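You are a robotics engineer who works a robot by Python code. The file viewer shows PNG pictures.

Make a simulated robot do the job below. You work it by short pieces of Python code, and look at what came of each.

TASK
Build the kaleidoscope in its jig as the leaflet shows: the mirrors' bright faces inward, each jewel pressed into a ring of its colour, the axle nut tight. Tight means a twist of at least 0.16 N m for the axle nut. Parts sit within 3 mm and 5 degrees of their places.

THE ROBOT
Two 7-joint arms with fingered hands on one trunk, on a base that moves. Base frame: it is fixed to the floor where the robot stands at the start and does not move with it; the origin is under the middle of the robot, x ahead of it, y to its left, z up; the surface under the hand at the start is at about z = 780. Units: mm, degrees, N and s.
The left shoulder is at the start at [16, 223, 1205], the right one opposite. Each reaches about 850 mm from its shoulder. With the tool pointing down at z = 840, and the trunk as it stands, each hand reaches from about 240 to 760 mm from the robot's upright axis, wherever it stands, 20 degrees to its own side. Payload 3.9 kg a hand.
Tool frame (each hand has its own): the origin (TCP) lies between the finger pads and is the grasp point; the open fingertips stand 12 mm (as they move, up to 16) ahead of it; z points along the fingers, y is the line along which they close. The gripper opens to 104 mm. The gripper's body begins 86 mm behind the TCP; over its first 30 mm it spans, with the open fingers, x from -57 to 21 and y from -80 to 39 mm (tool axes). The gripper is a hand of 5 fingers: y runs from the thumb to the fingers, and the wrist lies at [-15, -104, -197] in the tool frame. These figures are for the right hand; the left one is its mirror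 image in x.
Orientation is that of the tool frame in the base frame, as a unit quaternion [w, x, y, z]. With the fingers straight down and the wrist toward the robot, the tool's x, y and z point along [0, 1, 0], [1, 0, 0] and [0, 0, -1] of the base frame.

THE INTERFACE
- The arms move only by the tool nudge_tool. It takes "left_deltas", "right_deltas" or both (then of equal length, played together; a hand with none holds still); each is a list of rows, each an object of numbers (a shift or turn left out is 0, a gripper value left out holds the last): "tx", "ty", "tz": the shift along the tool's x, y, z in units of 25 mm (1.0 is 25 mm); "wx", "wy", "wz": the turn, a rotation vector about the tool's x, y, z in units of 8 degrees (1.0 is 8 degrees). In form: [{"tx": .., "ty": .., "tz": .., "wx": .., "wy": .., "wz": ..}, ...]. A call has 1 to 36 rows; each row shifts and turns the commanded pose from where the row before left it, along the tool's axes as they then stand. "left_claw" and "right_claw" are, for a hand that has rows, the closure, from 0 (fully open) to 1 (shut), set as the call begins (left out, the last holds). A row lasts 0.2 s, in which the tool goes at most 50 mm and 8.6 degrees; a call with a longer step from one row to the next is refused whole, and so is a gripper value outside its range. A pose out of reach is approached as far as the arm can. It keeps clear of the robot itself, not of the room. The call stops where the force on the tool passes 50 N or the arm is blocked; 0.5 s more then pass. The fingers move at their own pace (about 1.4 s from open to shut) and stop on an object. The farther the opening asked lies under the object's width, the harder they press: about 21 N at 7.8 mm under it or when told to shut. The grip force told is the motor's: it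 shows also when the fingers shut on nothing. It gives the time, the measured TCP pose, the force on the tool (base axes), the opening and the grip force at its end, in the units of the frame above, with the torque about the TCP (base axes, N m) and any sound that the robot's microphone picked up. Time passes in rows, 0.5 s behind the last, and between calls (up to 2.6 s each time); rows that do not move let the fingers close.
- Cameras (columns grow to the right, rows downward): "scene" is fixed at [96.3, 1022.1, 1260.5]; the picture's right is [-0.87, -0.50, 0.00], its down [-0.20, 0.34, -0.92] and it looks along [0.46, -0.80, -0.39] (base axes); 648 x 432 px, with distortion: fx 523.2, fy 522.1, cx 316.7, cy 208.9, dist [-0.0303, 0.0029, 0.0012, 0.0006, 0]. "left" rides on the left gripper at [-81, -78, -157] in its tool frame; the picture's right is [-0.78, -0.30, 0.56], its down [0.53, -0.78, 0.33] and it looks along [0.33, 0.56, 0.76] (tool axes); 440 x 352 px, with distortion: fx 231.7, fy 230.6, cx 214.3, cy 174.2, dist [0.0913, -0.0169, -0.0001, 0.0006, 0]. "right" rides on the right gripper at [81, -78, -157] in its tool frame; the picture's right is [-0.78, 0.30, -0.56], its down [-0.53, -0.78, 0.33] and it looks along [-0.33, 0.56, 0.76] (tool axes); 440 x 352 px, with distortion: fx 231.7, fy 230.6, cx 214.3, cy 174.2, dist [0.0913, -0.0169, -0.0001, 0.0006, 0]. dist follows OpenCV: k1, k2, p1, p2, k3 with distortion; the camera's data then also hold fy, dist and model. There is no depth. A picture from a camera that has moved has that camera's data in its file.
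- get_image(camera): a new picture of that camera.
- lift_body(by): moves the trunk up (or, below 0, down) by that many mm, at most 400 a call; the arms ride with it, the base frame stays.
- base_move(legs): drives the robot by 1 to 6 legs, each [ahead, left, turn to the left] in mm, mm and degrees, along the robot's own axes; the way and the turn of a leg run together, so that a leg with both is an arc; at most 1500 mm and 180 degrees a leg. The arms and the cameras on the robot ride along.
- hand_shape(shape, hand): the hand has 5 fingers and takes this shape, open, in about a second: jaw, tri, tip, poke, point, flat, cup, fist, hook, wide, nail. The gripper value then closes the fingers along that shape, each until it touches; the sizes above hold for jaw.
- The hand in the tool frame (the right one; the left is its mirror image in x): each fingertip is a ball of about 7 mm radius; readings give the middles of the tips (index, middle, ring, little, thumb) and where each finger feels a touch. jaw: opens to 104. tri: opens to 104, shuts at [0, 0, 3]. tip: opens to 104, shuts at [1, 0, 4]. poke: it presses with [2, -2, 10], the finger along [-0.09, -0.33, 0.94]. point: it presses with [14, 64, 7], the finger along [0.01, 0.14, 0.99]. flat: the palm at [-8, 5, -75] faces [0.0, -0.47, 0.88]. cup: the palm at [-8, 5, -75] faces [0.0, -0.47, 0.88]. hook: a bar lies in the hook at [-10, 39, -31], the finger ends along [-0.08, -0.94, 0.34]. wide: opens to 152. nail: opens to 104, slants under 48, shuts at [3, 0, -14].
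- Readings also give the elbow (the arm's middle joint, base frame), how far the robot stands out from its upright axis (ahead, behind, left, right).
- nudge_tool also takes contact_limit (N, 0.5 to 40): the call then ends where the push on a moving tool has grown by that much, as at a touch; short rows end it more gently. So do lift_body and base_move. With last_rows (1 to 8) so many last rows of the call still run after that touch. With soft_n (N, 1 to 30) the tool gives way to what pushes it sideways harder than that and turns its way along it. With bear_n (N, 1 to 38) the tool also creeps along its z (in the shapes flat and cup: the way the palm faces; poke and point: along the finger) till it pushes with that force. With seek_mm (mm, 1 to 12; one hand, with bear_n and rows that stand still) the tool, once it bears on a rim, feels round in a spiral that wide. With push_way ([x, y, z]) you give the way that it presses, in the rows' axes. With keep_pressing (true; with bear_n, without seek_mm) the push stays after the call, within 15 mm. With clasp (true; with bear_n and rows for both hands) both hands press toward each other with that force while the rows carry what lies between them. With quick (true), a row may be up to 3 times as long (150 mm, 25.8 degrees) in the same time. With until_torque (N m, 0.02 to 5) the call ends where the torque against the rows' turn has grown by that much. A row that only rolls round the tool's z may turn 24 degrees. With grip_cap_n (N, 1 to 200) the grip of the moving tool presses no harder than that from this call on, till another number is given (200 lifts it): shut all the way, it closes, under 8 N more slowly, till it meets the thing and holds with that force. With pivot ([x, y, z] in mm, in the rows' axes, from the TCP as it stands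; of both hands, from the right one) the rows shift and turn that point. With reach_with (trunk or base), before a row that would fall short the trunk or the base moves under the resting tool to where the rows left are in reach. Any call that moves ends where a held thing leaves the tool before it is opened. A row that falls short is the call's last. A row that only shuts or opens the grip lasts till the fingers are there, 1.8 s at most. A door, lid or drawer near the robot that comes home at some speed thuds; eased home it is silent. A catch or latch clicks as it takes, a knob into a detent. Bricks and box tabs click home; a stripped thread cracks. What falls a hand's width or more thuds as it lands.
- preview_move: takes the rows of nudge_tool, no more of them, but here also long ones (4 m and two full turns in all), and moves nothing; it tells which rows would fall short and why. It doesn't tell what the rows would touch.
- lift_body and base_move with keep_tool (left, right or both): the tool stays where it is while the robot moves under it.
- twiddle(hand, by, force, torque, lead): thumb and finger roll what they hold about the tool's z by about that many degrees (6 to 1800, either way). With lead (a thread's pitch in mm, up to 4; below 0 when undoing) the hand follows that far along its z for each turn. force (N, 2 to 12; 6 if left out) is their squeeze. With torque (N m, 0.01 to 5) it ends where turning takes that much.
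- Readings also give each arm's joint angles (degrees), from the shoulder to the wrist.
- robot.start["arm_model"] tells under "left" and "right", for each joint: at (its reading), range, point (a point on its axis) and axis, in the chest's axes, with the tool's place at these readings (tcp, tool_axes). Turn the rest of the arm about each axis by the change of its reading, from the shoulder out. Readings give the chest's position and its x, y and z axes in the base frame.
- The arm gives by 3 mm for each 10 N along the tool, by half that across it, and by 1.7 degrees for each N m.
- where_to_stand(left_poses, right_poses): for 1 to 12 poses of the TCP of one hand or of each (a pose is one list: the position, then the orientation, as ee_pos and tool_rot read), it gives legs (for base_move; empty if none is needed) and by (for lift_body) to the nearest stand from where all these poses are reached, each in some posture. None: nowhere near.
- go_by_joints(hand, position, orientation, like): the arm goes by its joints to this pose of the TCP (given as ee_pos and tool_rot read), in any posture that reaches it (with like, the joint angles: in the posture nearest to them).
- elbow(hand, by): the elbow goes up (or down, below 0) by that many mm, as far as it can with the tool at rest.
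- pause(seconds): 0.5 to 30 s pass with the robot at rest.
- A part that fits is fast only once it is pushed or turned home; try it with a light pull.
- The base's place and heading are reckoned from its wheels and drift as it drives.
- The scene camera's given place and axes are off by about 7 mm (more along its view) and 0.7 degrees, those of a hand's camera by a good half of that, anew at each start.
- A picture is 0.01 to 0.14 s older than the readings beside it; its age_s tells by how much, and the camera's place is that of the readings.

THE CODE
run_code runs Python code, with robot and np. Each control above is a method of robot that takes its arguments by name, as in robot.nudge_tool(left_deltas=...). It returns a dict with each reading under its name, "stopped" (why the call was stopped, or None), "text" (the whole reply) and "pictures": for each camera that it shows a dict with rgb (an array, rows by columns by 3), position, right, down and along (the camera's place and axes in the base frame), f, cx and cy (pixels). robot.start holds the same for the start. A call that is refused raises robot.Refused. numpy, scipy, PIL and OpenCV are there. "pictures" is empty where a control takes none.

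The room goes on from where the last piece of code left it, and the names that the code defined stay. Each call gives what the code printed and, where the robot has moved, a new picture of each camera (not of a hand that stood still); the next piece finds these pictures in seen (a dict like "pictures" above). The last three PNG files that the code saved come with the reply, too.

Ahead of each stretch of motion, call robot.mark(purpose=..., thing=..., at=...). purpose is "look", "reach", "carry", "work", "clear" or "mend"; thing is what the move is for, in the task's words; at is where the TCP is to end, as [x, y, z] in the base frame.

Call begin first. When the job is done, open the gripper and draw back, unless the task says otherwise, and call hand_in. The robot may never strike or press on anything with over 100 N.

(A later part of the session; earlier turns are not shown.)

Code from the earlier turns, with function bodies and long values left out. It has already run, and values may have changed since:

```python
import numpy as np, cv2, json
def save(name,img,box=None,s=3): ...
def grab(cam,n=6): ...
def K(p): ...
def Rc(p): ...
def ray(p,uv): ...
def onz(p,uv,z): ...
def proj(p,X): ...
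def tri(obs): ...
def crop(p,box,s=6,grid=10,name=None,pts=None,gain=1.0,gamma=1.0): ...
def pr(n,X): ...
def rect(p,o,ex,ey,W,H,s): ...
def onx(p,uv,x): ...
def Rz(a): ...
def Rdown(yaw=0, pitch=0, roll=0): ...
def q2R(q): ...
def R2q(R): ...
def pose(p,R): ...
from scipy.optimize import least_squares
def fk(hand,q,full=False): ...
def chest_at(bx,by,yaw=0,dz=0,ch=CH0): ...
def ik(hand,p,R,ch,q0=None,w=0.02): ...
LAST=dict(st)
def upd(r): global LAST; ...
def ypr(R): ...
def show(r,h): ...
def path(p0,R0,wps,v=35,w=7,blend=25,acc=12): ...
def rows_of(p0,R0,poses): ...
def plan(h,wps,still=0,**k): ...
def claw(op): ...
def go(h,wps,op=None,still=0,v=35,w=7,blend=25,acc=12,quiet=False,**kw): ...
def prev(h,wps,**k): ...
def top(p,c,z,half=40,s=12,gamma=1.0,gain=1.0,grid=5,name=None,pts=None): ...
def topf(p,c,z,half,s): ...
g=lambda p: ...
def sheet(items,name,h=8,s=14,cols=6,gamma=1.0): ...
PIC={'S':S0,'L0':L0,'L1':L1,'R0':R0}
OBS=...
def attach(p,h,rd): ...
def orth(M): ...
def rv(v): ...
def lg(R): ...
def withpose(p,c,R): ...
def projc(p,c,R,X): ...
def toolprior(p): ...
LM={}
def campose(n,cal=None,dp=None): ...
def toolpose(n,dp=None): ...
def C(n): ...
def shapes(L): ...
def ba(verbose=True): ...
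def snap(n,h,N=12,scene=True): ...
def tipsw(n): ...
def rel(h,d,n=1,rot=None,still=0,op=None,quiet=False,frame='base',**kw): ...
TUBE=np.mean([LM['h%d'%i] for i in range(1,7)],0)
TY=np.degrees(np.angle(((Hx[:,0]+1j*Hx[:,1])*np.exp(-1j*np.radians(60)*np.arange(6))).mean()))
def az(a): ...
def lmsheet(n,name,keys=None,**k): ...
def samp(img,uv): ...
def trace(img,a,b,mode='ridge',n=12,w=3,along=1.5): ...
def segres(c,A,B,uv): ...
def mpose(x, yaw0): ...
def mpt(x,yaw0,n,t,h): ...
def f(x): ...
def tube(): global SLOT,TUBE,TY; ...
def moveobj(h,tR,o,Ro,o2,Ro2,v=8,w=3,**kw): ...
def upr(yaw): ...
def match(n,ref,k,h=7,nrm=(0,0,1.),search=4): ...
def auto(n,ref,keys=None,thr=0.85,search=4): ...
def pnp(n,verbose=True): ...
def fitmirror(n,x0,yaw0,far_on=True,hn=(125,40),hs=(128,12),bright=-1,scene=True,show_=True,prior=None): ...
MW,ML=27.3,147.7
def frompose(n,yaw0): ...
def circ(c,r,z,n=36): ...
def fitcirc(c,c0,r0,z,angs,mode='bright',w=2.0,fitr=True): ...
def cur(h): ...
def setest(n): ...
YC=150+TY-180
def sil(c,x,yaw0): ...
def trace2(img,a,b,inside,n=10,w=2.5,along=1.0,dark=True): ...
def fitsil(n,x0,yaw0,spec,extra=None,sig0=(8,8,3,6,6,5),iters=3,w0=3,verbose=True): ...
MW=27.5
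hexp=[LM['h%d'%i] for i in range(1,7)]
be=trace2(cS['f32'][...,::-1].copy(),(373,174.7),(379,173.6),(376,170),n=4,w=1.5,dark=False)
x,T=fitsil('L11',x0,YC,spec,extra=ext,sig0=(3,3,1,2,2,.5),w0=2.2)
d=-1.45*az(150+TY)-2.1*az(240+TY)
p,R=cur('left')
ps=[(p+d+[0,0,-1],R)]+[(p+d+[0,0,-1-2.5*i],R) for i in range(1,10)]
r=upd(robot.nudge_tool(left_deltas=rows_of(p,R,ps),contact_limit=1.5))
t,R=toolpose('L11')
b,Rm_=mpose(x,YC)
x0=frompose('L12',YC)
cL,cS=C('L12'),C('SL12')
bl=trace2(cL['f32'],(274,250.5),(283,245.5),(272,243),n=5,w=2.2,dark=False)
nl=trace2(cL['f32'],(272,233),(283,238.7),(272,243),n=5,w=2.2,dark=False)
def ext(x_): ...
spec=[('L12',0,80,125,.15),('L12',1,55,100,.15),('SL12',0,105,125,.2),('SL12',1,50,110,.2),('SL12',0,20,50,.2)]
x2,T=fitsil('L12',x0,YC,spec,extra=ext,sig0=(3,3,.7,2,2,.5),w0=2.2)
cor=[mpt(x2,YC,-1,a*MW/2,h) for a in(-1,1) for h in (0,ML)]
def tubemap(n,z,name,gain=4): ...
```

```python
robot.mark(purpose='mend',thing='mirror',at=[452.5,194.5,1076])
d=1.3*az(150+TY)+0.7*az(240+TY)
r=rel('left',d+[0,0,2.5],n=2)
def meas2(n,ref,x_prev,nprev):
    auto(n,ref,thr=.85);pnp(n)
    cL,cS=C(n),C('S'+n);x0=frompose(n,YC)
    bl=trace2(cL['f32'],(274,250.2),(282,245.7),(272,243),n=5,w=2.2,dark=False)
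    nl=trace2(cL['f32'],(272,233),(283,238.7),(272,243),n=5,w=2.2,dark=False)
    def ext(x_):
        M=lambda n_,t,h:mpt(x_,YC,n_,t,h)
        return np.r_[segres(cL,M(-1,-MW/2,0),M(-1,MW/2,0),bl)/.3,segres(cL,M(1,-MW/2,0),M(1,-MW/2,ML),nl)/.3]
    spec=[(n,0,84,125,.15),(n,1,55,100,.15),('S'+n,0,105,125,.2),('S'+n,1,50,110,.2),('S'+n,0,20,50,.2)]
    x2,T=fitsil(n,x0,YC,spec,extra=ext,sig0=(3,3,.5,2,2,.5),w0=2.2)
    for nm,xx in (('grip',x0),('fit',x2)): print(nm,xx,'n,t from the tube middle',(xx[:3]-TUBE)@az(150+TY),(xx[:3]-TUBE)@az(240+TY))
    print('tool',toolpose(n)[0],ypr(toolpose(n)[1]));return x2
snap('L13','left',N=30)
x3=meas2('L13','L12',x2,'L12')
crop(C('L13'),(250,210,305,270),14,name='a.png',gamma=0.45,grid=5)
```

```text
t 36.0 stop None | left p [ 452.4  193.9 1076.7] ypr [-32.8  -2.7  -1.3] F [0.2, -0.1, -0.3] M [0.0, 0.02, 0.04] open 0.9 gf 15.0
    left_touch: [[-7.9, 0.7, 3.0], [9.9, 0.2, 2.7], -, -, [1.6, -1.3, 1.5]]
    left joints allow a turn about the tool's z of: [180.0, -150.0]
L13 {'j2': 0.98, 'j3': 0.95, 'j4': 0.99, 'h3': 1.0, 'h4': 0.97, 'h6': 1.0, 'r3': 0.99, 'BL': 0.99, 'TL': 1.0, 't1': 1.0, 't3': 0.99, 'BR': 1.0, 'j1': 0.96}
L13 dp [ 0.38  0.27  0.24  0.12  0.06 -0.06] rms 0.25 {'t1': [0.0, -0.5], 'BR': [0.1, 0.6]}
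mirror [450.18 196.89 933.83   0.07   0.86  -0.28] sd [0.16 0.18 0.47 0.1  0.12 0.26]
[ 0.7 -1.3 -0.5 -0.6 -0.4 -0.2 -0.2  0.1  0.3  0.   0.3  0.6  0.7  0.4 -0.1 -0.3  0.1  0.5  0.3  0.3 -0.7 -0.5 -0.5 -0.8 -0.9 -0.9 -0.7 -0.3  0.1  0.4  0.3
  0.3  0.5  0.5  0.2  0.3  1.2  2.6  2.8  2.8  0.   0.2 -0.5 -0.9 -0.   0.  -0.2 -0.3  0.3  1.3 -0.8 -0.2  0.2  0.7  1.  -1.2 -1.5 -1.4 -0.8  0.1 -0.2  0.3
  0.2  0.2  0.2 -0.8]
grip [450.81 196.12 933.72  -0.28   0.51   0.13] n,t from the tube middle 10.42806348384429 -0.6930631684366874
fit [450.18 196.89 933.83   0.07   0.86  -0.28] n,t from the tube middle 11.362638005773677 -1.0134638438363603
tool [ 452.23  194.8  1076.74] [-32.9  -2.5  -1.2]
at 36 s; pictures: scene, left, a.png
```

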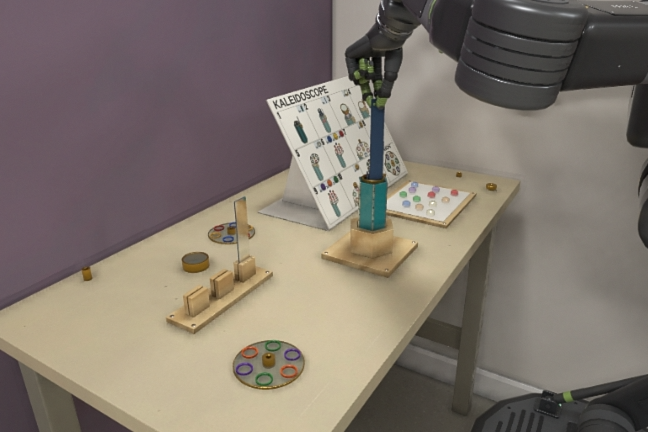

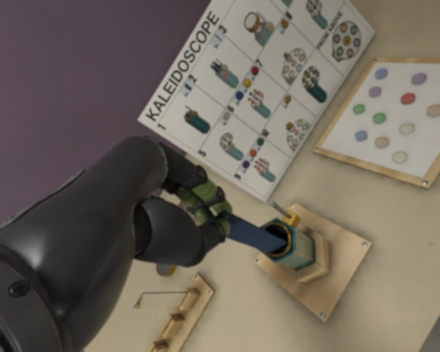

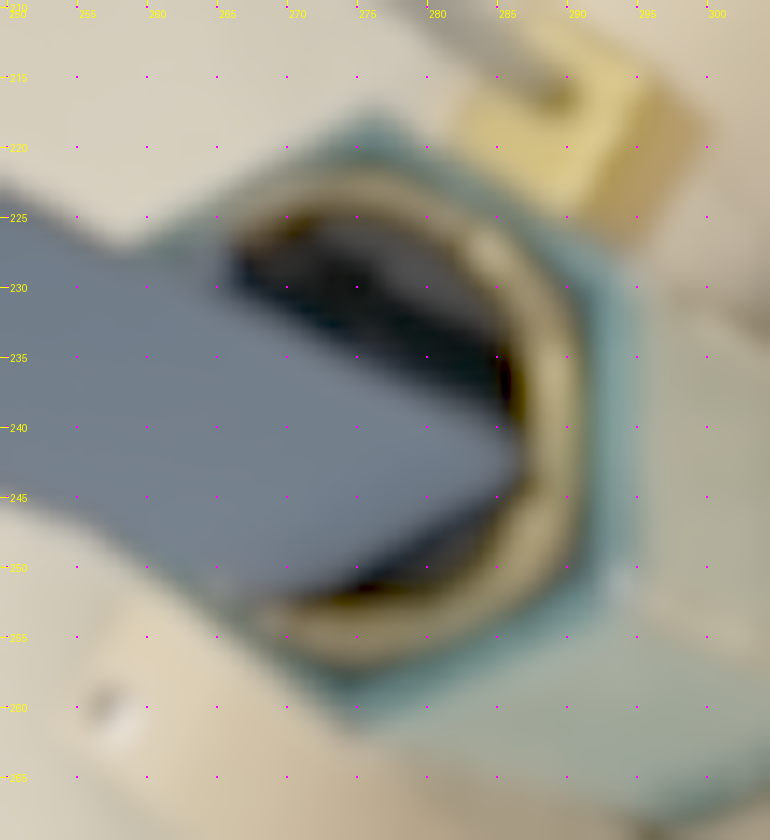

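```python
robot.mark(purpose='carry',thing='mirror',at=[452,194,955])
d=-0.35*az(150+TY)+0.8*az(240+TY)
p,R=cur('left')
ps=[(p+d,R)]+[(p+d+[0,0,-2*i],R) for i in range(1,8)]
r=upd(robot.nudge_tool(left_deltas=rows_of(p,R,ps),contact_limit=1.5));show(r,'left')
snap('L14','left',N=30)
x4=meas2('L14','L13',x3,'L13')
```

```text
t 38.0 stop None | left p [ 449.9  194.1 1064.4] ypr [-32.9  -2.6  -1.2] F [0.4, 0.3, 0.6] M [0.03, -0.01, 0.04] open 0.1 gf 14.7
    left_touch: [[-8.5, 0.3, 2.7], [9.9, 0.3, 2.7], -, -, [1.4, -2.4, 4.2]]
    left joints allow a turn about the tool's z of: [190.0, -170.0]
L14 {'j2': 0.95, 'j3': 0.97, 'j4': 0.99, 'h3': 1.0, 'h4': 0.97, 'h6': 1.0, 'r3': 0.99, 'BL': 0.86, 'TL': 1.0, 't1': 0.99, 't3': 0.98, 'BR': 0.99, 'j1': 0.95}
L14 dp [ 0.99 -0.71 -0.61  0.07  0.09 -0.04] rms 0.27 {'BR': [0.1, 0.7], 'j1': [0.7, 0.2]}
mirror [450.83 195.62 921.04   0.11  -0.06  -0.34] sd [0.22 0.24 1.4  0.14 0.14 0.33]
[10.5  7.2 -0.2 -0.9 -0.5 -0.  -0.1 -0.6 -0.5 -0.3 -1.1 -0.3 -0.  -0.3 -0.3  0.3  0.8  1.1  1.2  0.8  0.4  0.3 -0.  -0.2 -0.3 -0.3 -0.5 -0.8 -1.  -1.1 -4.4
  1.2  1.   2.6  2.4  1.7  1.1  0.9  0.7  0.2  0.8  0.5  0.1  0.3  0.8  0.  -1.1 -1.2 -0.6 -0.6  2.2  2.4  2.8  3.4 -7.7 -1.6 -1.5 -1.1 -0.5 -4.2  0.3  0.3
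  1.8  0.2 -0.3 -0.9]
grip [450.07 194.67 920.12  -0.25   0.51   0.11] n,t from the tube middle 10.290485077156761 0.9299254765491562
fit [450.83 195.62 921.04   0.11  -0.06  -0.34] n,t from the tube middle 10.144605175831 -0.27908654704841557
tool [ 451.5   193.27 1063.14] [-32.9  -2.5  -1.2]
at 38 s; pictures: scene, left
```

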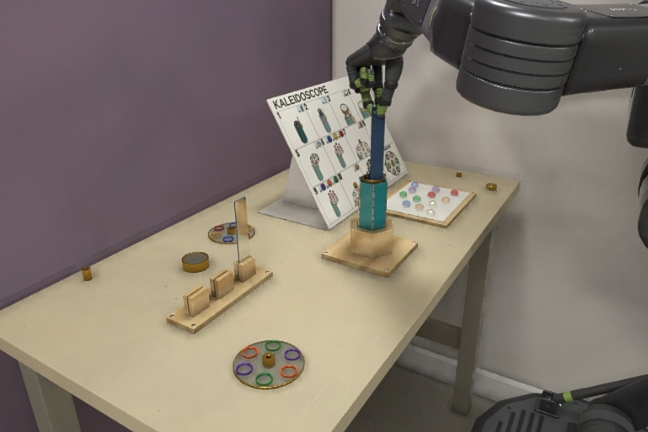

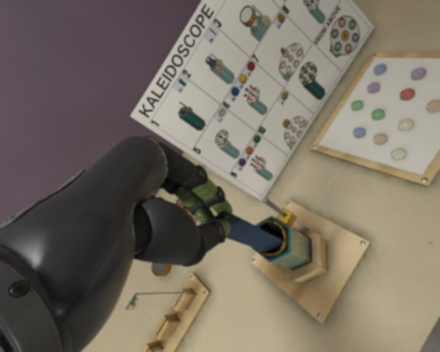

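```python
r=rel('left',(0,0,-(1063.3-954)),n=19,contact_limit=3)
print(LAST['left_fingertips'],LAST['left_elbow'])
snap('L15','left',N=12)
crop(C('L15'),(170,170,320,300),6,name='b.png',gamma=0.6,grid=10)
crop(C('SL15'),(330,120,420,210),9,name='c.png',grid=5)
```

```text
t 42.8 stop None | left p [450.  193.9 954.4] ypr [-32.9  -2.6  -1.2] F [-1.1, 0.2, 0.1] M [-0.01, -0.05, 0.01] open 0.0 gf 14.3
    left_touch: [[-8.2, 0.2, 2.2], [10.3, 0.2, 2.8], -, -, [0.2, -2.4, 3.4]]
    left joints allow a turn about the tool's z of: [190.0, -140.0]
[[-8.6, 5.1, 3.0], [10.2, 5.3, 2.9], [25.3, -3.4, -66.3], [36.7, -5.3, -70.9], [0.4, -7.5, 1.7]] [174.9, 505.8, 1169.9]
at 43 s; pictures: scene, left, b.png, c.png
```

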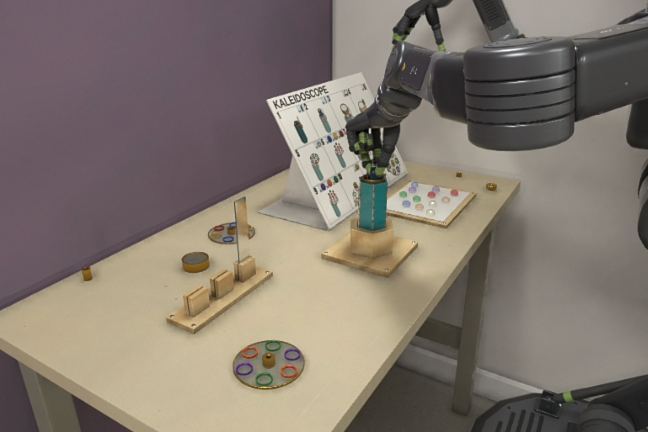

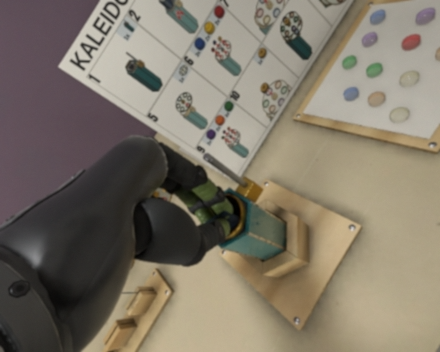

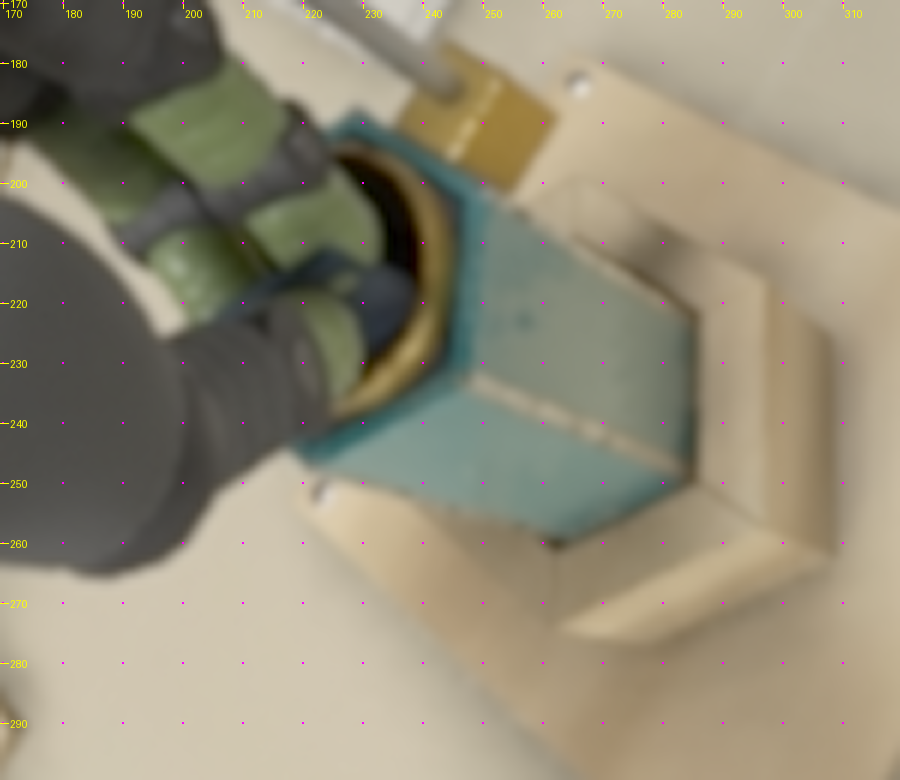

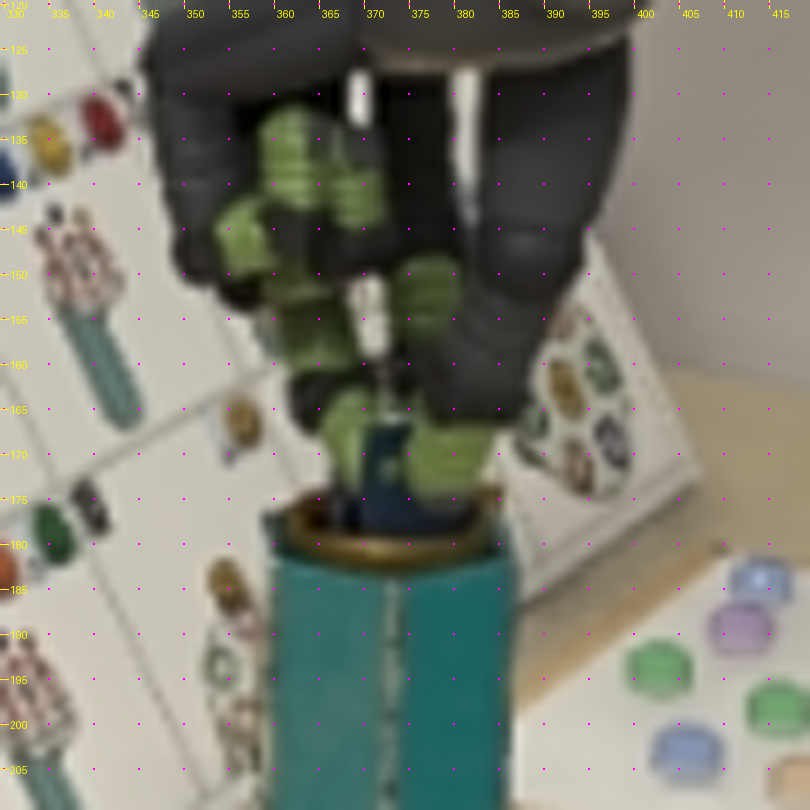

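```python
robot.mark(purpose='clear',thing='mirror',at=[452,200,1000])
r=rel('left',(0,0,0),n=1,op=10)
snap('L16','left',N=12)
crop(C('SL16'),(340,140,400,200),10,name='c.png',grid=5)
m3=(LM['m3a']+LM['m3b'])/2;print(m3,LM['m3a']-LM['m3b'])
for ro in (25,-25): print(ro,np.round(Rdown(0,0,ro).T,2))
```

```text
t 44.2 stop None | left p [449.8 193.8 954.5] ypr [-32.9  -2.6  -1.2] F [-0.5, -0.2, 0.4] M [0.0, -0.02, 0.0] open 11.4 gf 0.1
    left_touch: [-, [14.1, 9.6, 11.3], -, -, -]
    left joints allow a turn about the tool's z of: [190.0, -140.0]
[606.08 394.53 937.6 ] [ 0.71 27.05  0.33]
25 [[ 0.    0.91  0.42]
 [ 1.    0.    0.  ]
 [ 0.    0.42 -0.91]]
-25 [[ 0.    0.91 -0.42]
 [ 1.    0.    0.  ]
 [ 0.   -0.42 -0.91]]
at 44 s; pictures: scene, left, c.png
```

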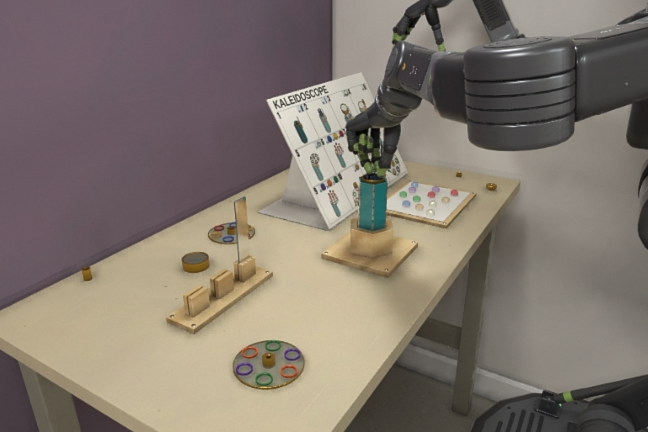

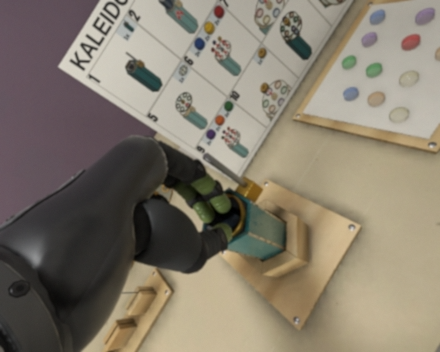

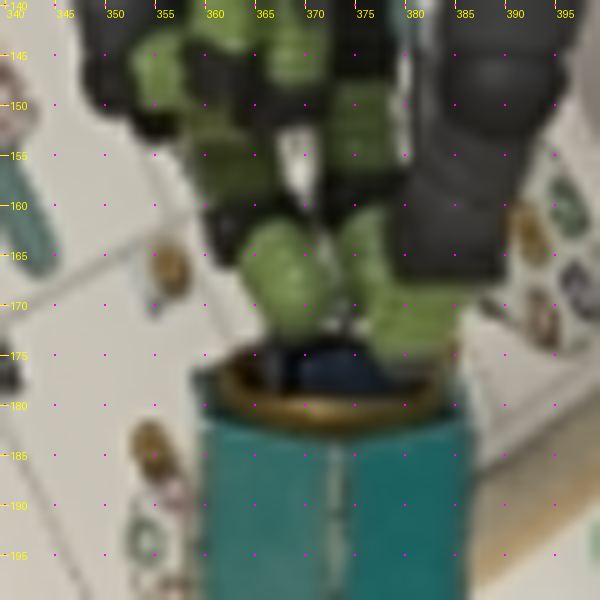

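```python
Rp=Rdown(-1.7,0,-25)
pinch=m3+np.array([0.3,9,-8.0])
tp=pinch-Rp@np.array([-0.5,0,3.5])
pre=tp-Rp[:,2]*10+[0,0,22]
robot.mark(purpose='reach',thing='mirror',at=tp.tolist())
p,R=cur('left')
r=go('left',[(p+[-1,6,45],R),(pre+[-10,-5,22],Rp),(pre,Rp)],blend=25)
r=upd(robot.hand_shape(shape='tip',hand='left'));show(r,'left');print(r['left_fingertips'])
snap('L17','left')
crop(C('SL17'),(340,140,400,200),10,name='c.png',grid=5)
crop(C('SL17'),(160,100,300,240),7,name='a.png',grid=10)
```

```text
t 47.0 stop None | left p [607.1 410.6 962.6] ypr [ -1.9   0.5 -25.1] F [0.0, 0.5, 0.9] M [0.01, 0.0, -0.01] open 7.6 gf 0.0
    left joints allow a turn about the tool's z of: [30.0, -100.0]
t 47.9 stop None | left p [607.  410.8 962.9] ypr [ -1.8   0.3 -24.9] F [-0.8, 0.1, -0.5] M [0.02, -0.02, 0.0] open 103.3 gf 0.1
[[-0.9, 58.1, 3.2], [9.6, -3.6, -44.2], [24.1, -6.8, -55.5], [36.5, -7.9, -62.4], [-0.7, -59.2, 2.7]]
at 48 s; pictures: scene, left, c.png, a.png
```

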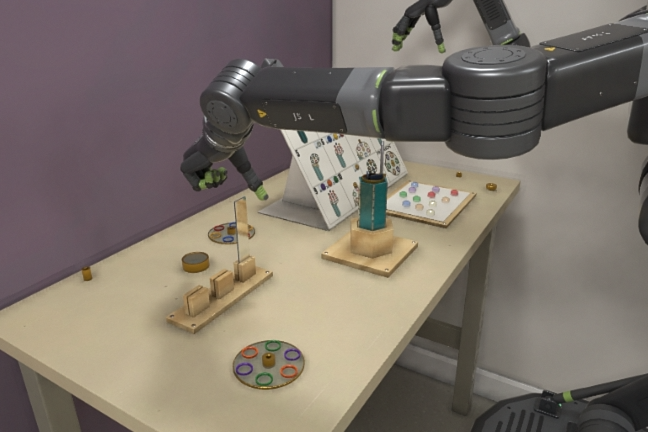

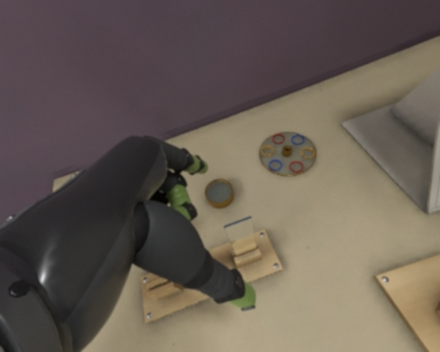

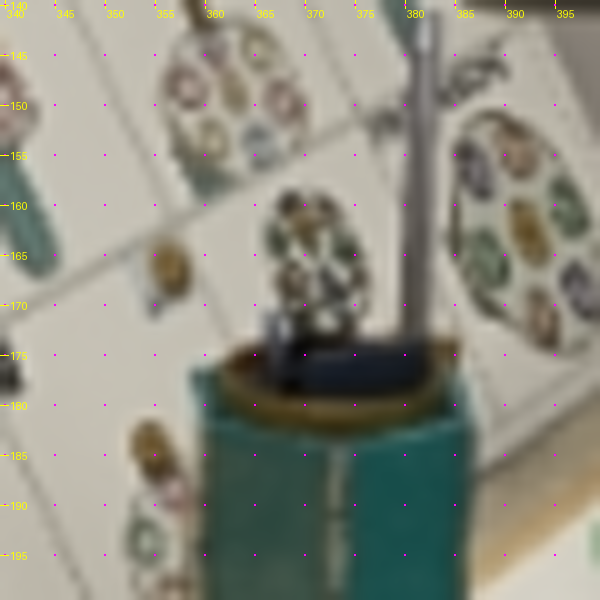

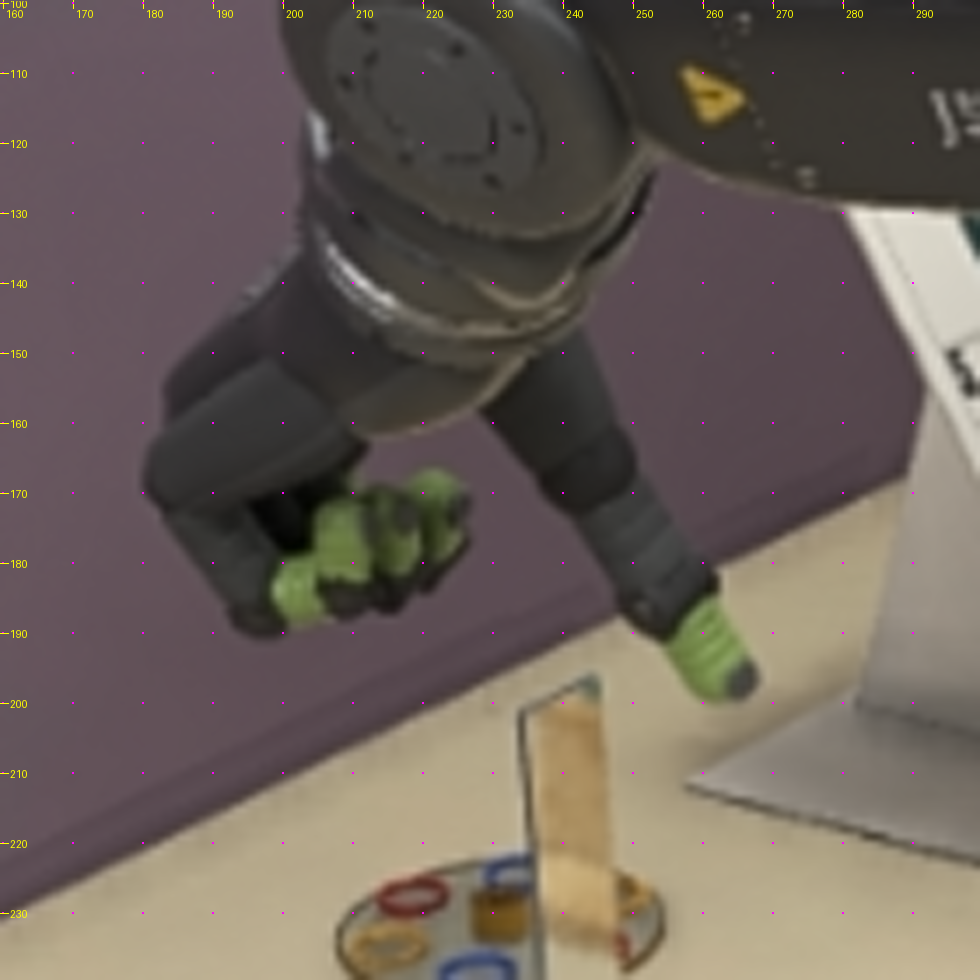

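```python
auto('L17','L9',keys=['r2','r3','r4','m3b','hub1'],thr=.75);auto('L17','L1',keys=['j1','foot'],thr=.75);pnp('L17');setest('L17')
m3=(LM['m3a']+LM['m3b'])/2;pinch=m3+np.array([0.3,9,-8.0]);tp=pinch-Rp@np.array([-0.8,-0.5,3.5])
r=go('left',[(tp,Rp)],op=16,v=8,acc=5)
print(r['left_fingertips'])
snap('L18','left',N=20)
auto('L18','L17',thr=.8);pnp('L18')
t,R=toolpose('L18');print('pinch in tool',R.T@(pinch-t),ypr(R))
crop(C('L18'),(150,140,290,270),8,name='a.png',pts=proj(C('L18'),np.r_[[LM['m3a'],LM['m3b'],pinch],tipsw('L18')]),gamma=.7)
crop(C('SL18'),(190,150,270,230),11,name='b.png',grid=5,pts=proj(C('SL18'),np.r_[[LM['m3a'],LM['m3b'],pinch],tipsw('L18')]),gamma=.7)
```

```text
L17 {'r2': 0.91, 'r3': 0.94, 'r4': 0.9, 'm3b': 0.93, 'hub1': 0.95}
L17 {'j1': 0.69, 'foot': 0.93}
L17 dp [ 0.3  -0.65 -0.24  0.04  0.02  0.02] rms 0.23 {}
est [606.  411.1 962.5] [ -1.8   0.4 -24.9]
t 49.5 stop None | left p [609.  404.6 932.6] ypr [ -1.8  -0.2 -25.2] F [0.1, 0.5, 0.1] M [-0.02, 0.03, 0.01] open 21.0 gf 4.7
    left joints allow a turn about the tool's z of: [30.0, -100.0]
[[0.4, 15.7, 3.1], [9.1, -3.8, -46.7], [24.1, -6.8, -55.5], [36.5, -7.9, -62.4], [-0.2, -18.8, 2.7]]
L18 {'r2': 0.97, 'r3': 0.94, 'r4': 0.94, 'm3b': 0.98, 'hub1': 0.99, 'foot': 0.98}
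L18 dp [ 0.29  0.44 -0.06  0.05  0.02  0.04] rms 0.19 {}
pinch in tool [-0.82 -2.07  2.65] [ -1.8  -0.2 -25.1]
at 49 s; pictures: scene, left, a.png, b.png
```

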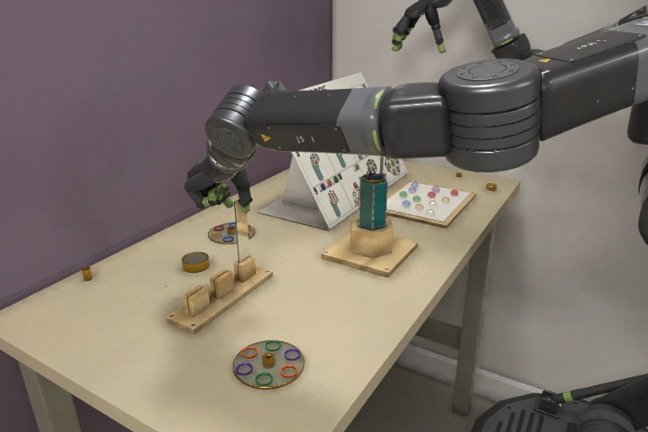

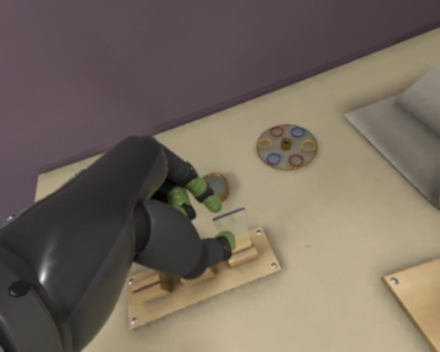

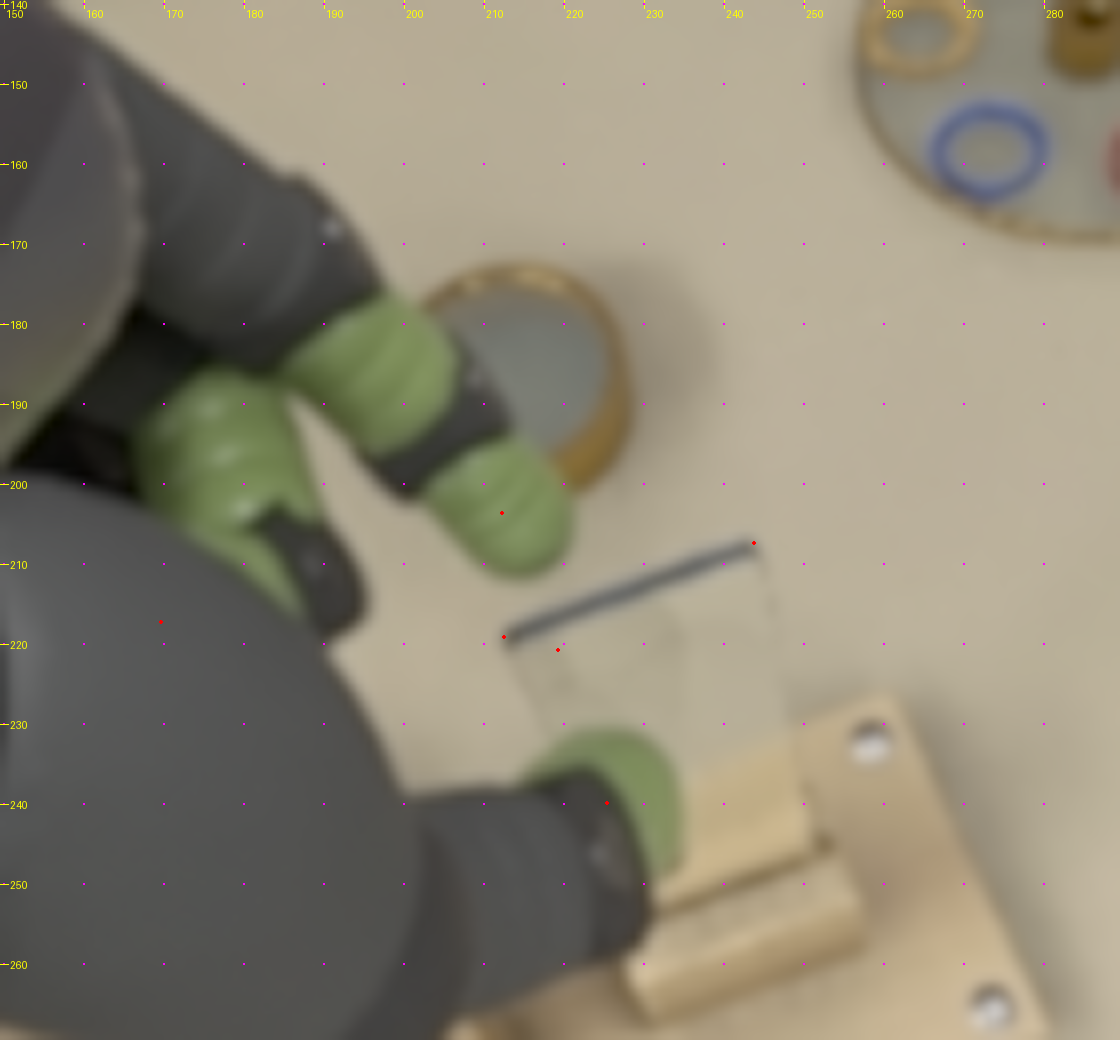

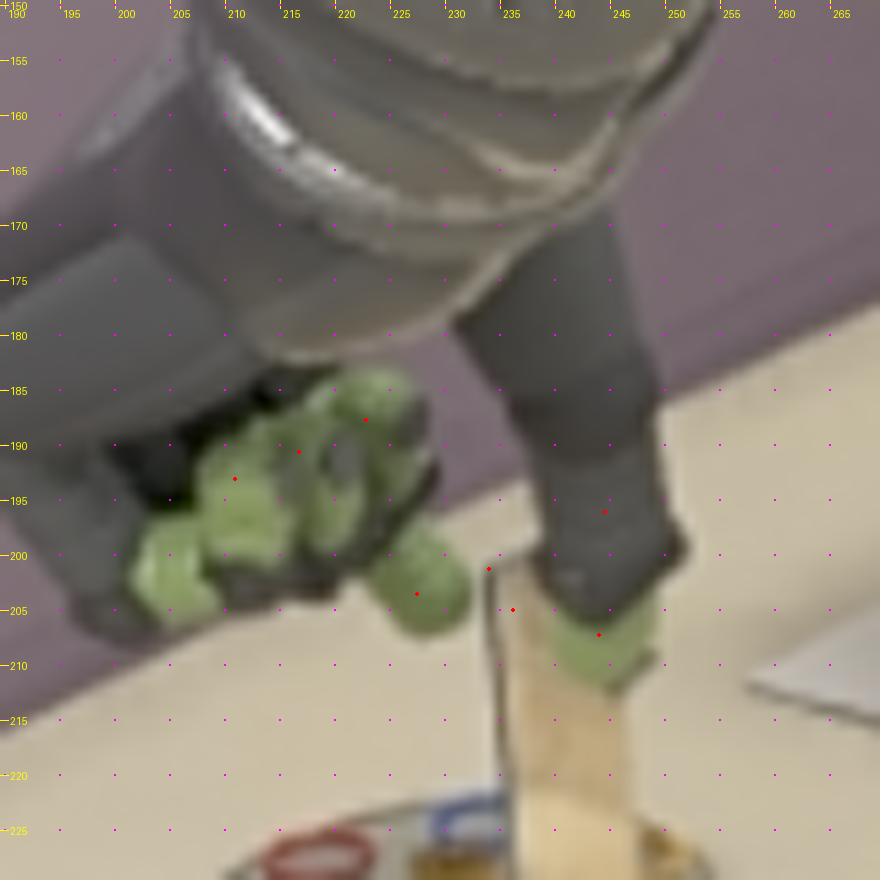

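```python
r=rel('left',(0,-0.7,0),n=1,still=2,op=0,frame='tool',grip_cap_n=15)
print(r['left_fingertips'])
assert LAST['left_gripper_force']>8 and LAST['left_opening']<4
YA=-90+TY
SLOT={k:TUBE+10.4*az(a+TY) for k,a in (('B',30),('C',150),('A',-90))}
des=SLOT['A'].copy();des[2]=958
p,R=cur('left')
RA=Rdown(YA,0,-25);bot=m3-[0,0,ML];Gp=Rp.T@(bot-tp);tgt=des-RA@Gp;print(tgt)
robot.mark(purpose='carry',thing='mirror',at=tgt.tolist())
r=rel('left',(0,0,42),n=5)
p,R=cur('left')
wps=[(p+[0,0,30],R),((525,300,tgt[2]+4),Rdown(-45,0,-25)),((tgt[0],tgt[1]+25,tgt[2]+2),Rdown(YA+8,0,-25)),(tgt,RA)]
prev('left',wps,blend=30,v=30)
snap('L19','left')
crop(C('L19'),(190,170,300,290),8,name='a.png',gamma=.7)
crop(C('SL19'),(200,160,280,280),8,name='b.png')
```

```text
t 51.6 stop None | left p [606.6 404.9 932.3] ypr [ -1.8  -0.2 -25. ] F [0.3, -1.0, -0.2] M [-0.02, -0.03, 0.0] open 0.1 gf 14.9
    left_touch: [[-2.8, -0.8, 4.4], -, -, -, [0.2, -3.2, 3.1]]
    left joints allow a turn about the tool's z of: [30.0, -100.0]
[[-1.6, 2.8, 3.4], [8.2, -4.8, -57.2], [24.2, -5.1, -64.3], [35.6, -5.7, -69.9], [0.5, -8.4, 3.2]]
[ 470.17  178.76 1100.53]
t 53.2 stop None | left p [608.4 407.5 975.3] ypr [ -1.9  -0.2 -25. ] F [-0.3, 0.0, -0.1] M [0.02, -0.03, 0.02] open 0.1 gf 15.1
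    left_touch: [[-0.6, -1.2, 3.3], -, -, -, [0.5, -3.4, 2.9]]
    left joints allow a turn about the tool's z of: [40.0, -100.0]
every row is in reach
left fingertips at the last pose, as now bent (base frame): [[465.0, 173.0, 1098.0], [502.0, 177.0, 1150.0], [519.0, 179.0, 1149.0], [532.0, 179.0, 1148.0], [469.0, 184.0, 1098.0]]
at 53 s; pictures: scene, left, a.png, b.png
```

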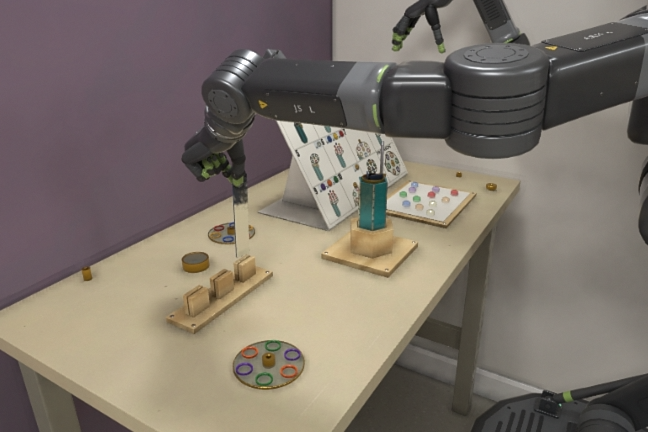

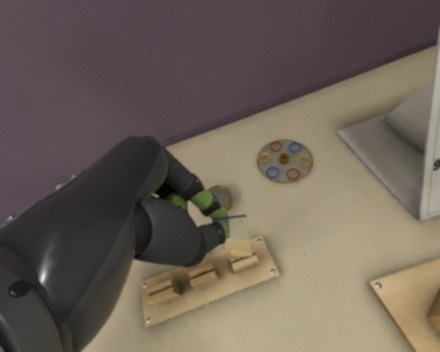

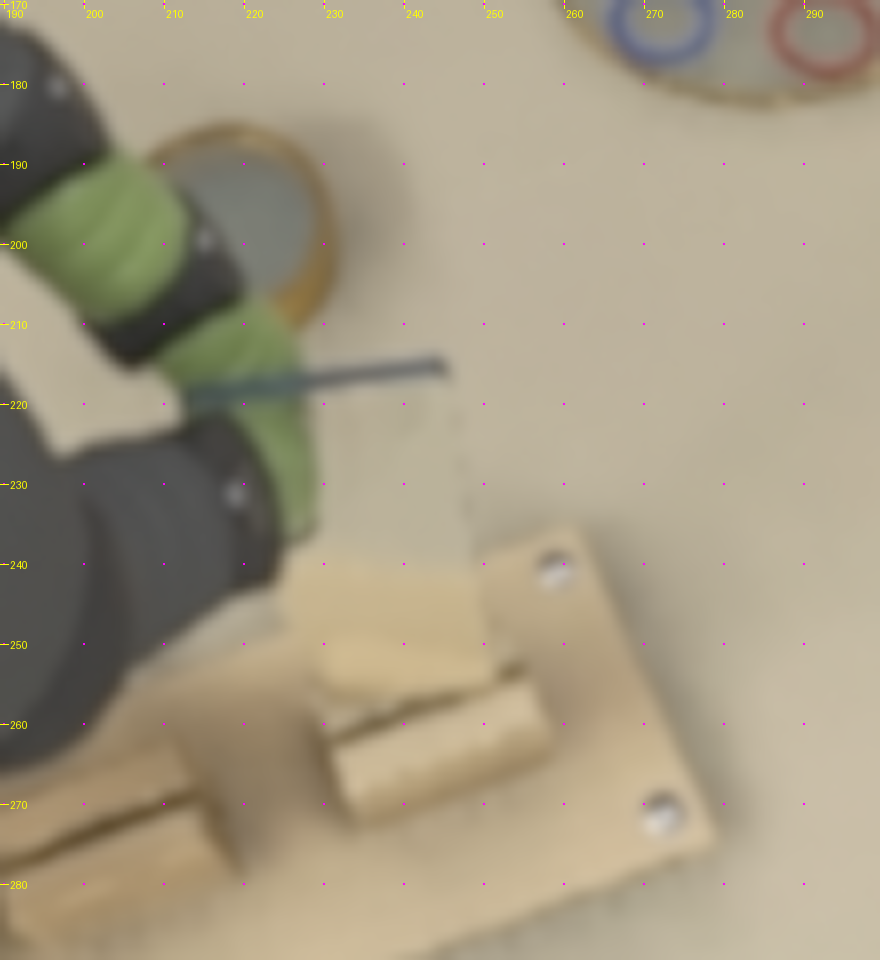

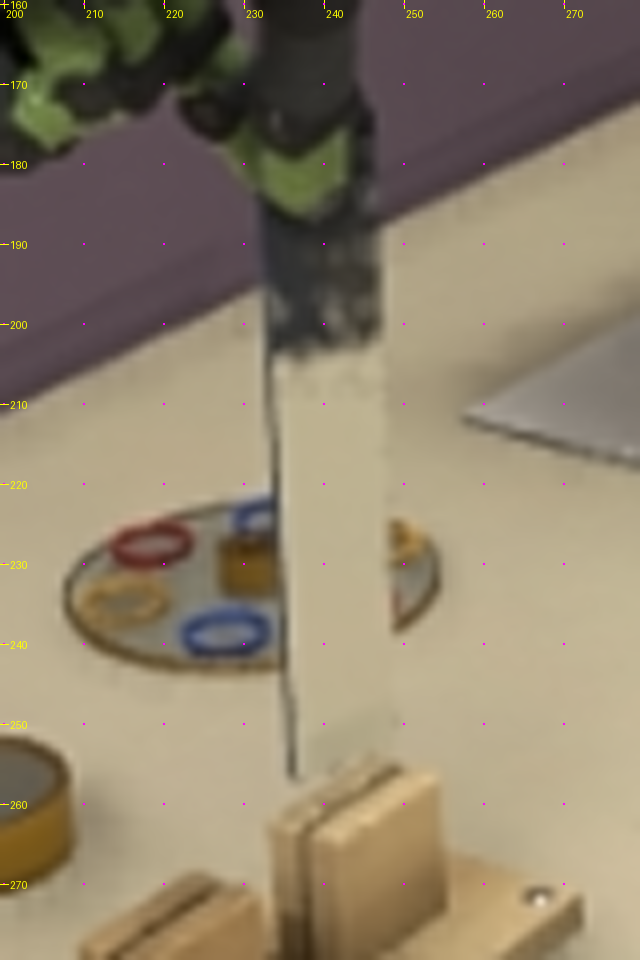

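```python
PIC['L19']=attach(grab('left',30),'left',LAST);PIC['SL19']=grab('scene',30)
auto('L19','L18',thr=.8);auto('L19','L17',keys=['j1'],thr=.7);pnp('L19')
cL,cS=C('L19'),C('SL19');Y0=-15
topl=trace(cL['f32'],(231,217.1),(242,215.6),n=6,w=3,along=1)
nearS=np.r_[trace(cS['f32'],(233.3,207),(234,218),n=5,w=2.5),trace(cS['f32'],(235.3,246),(235.9,254),n=4,w=2.5)]
farS=np.r_[trace(cS['f32'],(246.9,191),(247.3,200),'edge',n=4,w=2.5),trace(cS['f32'],(248.4,226),(248.8,236),'edge',n=4,w=2)]
rl=np.r_[trace(cL['f32'],(249,241),(250.5,250),'edge',n=4,w=2,along=1)]
print(topl,nearS,farS,rl)
def f(x):
    M=lambda n,t,h:mpt(x,Y0,n,t,h);W=MW/2
    return np.r_[segres(cL,M(0,-W,ML),M(0,W,ML),topl)/.1,(proj(cL,M(0,-W,ML))-(245.0,215.2))/.5,segres(cL,M(-1,-W,0),M(-1,-W,ML),rl)/.3,
      segres(cS,M(0,W,0),M(0,W,ML),nearS)/.15,segres(cS,M(-1,-W,0),M(-1,-W,ML),farS)/.2,(proj(cS,M(0,W,0))[1]-256.8)/.4,
      segres(cL,M(-1,-W,0),M(-1,W,0),np.array([(233,256.6),(248,254.2)]))/.6]
s=least_squares(f,np.r_[606,394,832,0,0,0],loss='soft_l1');x=s.x;print(x,np.round(s.fun,1),'sd',np.sqrt(np.diag(np.linalg.inv(s.jac.T@s.jac))))
t,R=toolpose('L19');b,Rm_=mpose(x,Y0);GRIP=(R.T@(b-t),R.T@Rm_)
print('tips in the mirror frame (n,t,h)',(tipsw('L19')-b)@Rm_)
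cor=[mpt(x,Y0,-1,a*MW/2,h) for a in(-1,1) for h in np.linspace(0,ML,8)]
crop(cL,(200,200,270,270),13,name='a.png',pts=proj(cL,cor),gamma=2,gain=1.3)
crop(cS,(215,165,265,265),10,name='b.png',pts=proj(cS,cor))
RA=upr(YA)@GRIP[1].T;tgt=des-RA@GRIP[0];print(tgt,ypr(RA))
```

```text
L19 {'r2': 0.96, 'r3': 0.97, 'r4': 0.96, 'm3b': 0.16, 'hub1': 0.99, 'foot': 0.98}
L19 {}
L19 dp [-0.55 -1.35 -0.27 -0.07  0.04  0.02] rms 0.25 {}
[[230.97 216.89]
 [233.16 216.54]
 [235.37 216.28]
 [237.58 216.04]
 [239.78 215.78]
 [241.99 215.53]] [[233.09 207.01]
 [233.22 209.77]
 [233.54 212.51]
 [233.89 215.25]
 [233.95 218.  ]
 [235.33 246.  ]
 [235.77 248.65]
 [235.87 251.32]
 [235.94 254.  ]] [[246.99 191.  ]
 [247.24 193.99]
 [247.3  196.99]
 [247.32 200.  ]
 [248.44 226.  ]
 [248.28 229.34]
 [248.36 232.68]
 [248.5  236.01]] [[248.45 241.09]
 [249.35 244.03]
 [250.02 247.  ]
 [250.4  250.02]]
[606.17 396.99 835.88   0.07  -1.88  -1.29] [-0.7  0.2  0.2 -0.   0.1  0.1 -0.7  0.1 -1.6 -0.4  0.1 -0.3 -1.7 -1.9 -0.6  0.6  0.1 -0.5  1.4  1.2  0.7  0.6  1.3  1.   0.5  0.8 -0.6 -0.9 -0.9 -0.5  1.6
  3. ] sd [0.41 0.43 0.84 0.24 0.2  0.56]
tips in the mirror frame (n,t,h) [[  6.63   8.06 136.93]
 [ -5.29  42.33 188.67]
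 [-12.81  58.49 187.28]
 [-16.02  69.76 187.53]
 [ -4.77   8.18 136.75]]
[ 469.05  176.06 1097.41] [-77.3   1.7 -25.1]
at 53 s; pictures: a.png, b.png
```

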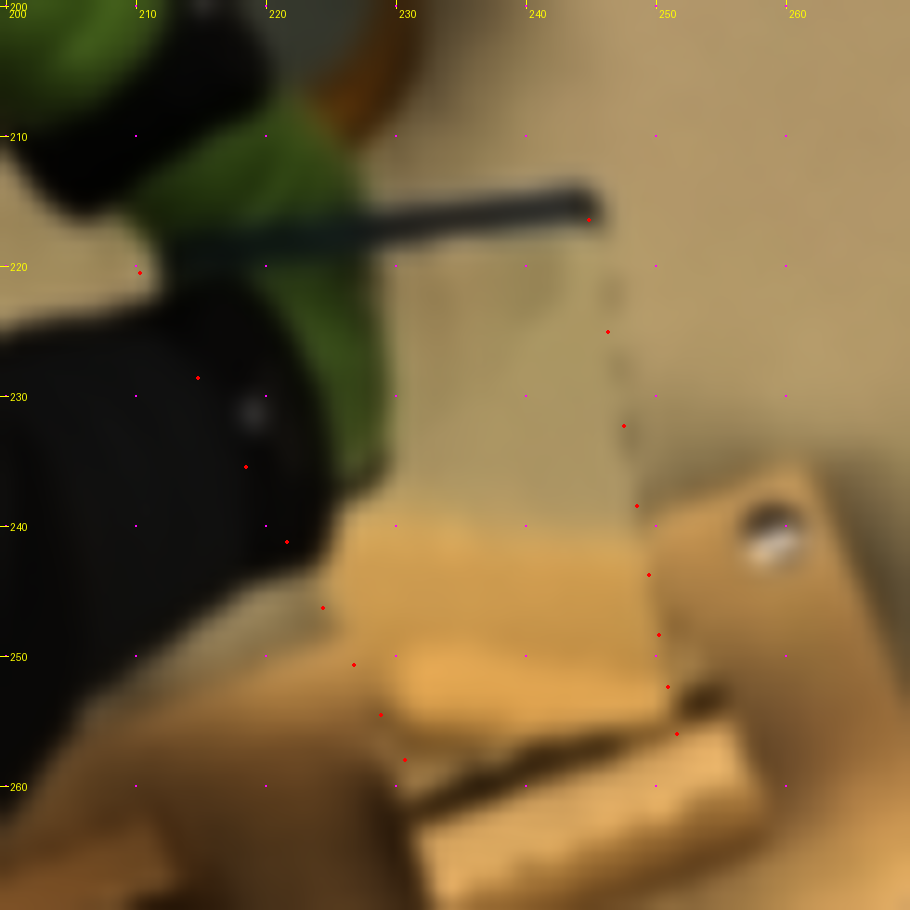

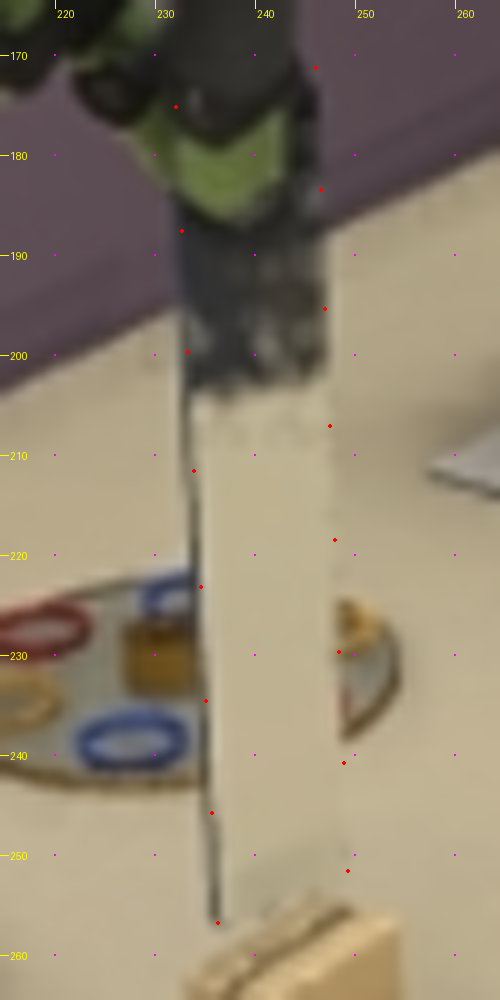

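```python
setest('L19');p,R=cur('left')
des=SLOT['A'].copy();des[2]=956;des[1]+=1;tgt=des-RA@GRIP[0]
robot.mark(purpose='carry',thing='mirror',at=tgt.tolist())
wps=[(p+[-8,-5,45],R),((520,290,tgt[2]+6),Rdown(-45,0,-25)),((tgt[0],tgt[1]+25,tgt[2]+3),Rz(5)@RA),(tgt,RA)]
r=go('left',wps,blend=30,v=28)
print(r['left_fingertips'],r['left_elbow'],r['left_joint angles'])
snap('L20','left',N=30)
crop(C('L20'),(195,195,295,305),10,name='a.png',gamma=0.7,grid=5)
crop(C('SL20'),(345,75,405,195),10,name='b.png',grid=5)
```

```text
est [607.6 405.7 975.4] [ -1.8  -0.2 -25. ]
t 56.8 stop None | left p [ 469.4  175.6 1095.4] ypr [-77.2   1.5 -25.5] F [0.5, -0.5, -0.1] M [0.02, 0.02, 0.01] open 0.1 gf 15.0
    left_touch: [[-1.1, -1.0, 2.9], -, -, -, [-1.8, -2.7, 3.3]]
    left joints allow a turn about the tool's z of: [40.0, -180.0]
[[-1.6, 2.8, 3.4], [9.2, -1.7, -58.7], [25.7, -4.9, -64.8], [36.2, -5.2, -70.0], [0.6, -7.9, 3.2]] [279.2, 420.8, 1192.1] [86.0, 40.3, -69.0, 71.7, 121.9, -93.8, -31.6]
at 57 s; pictures: scene, left, a.png, b.png
```

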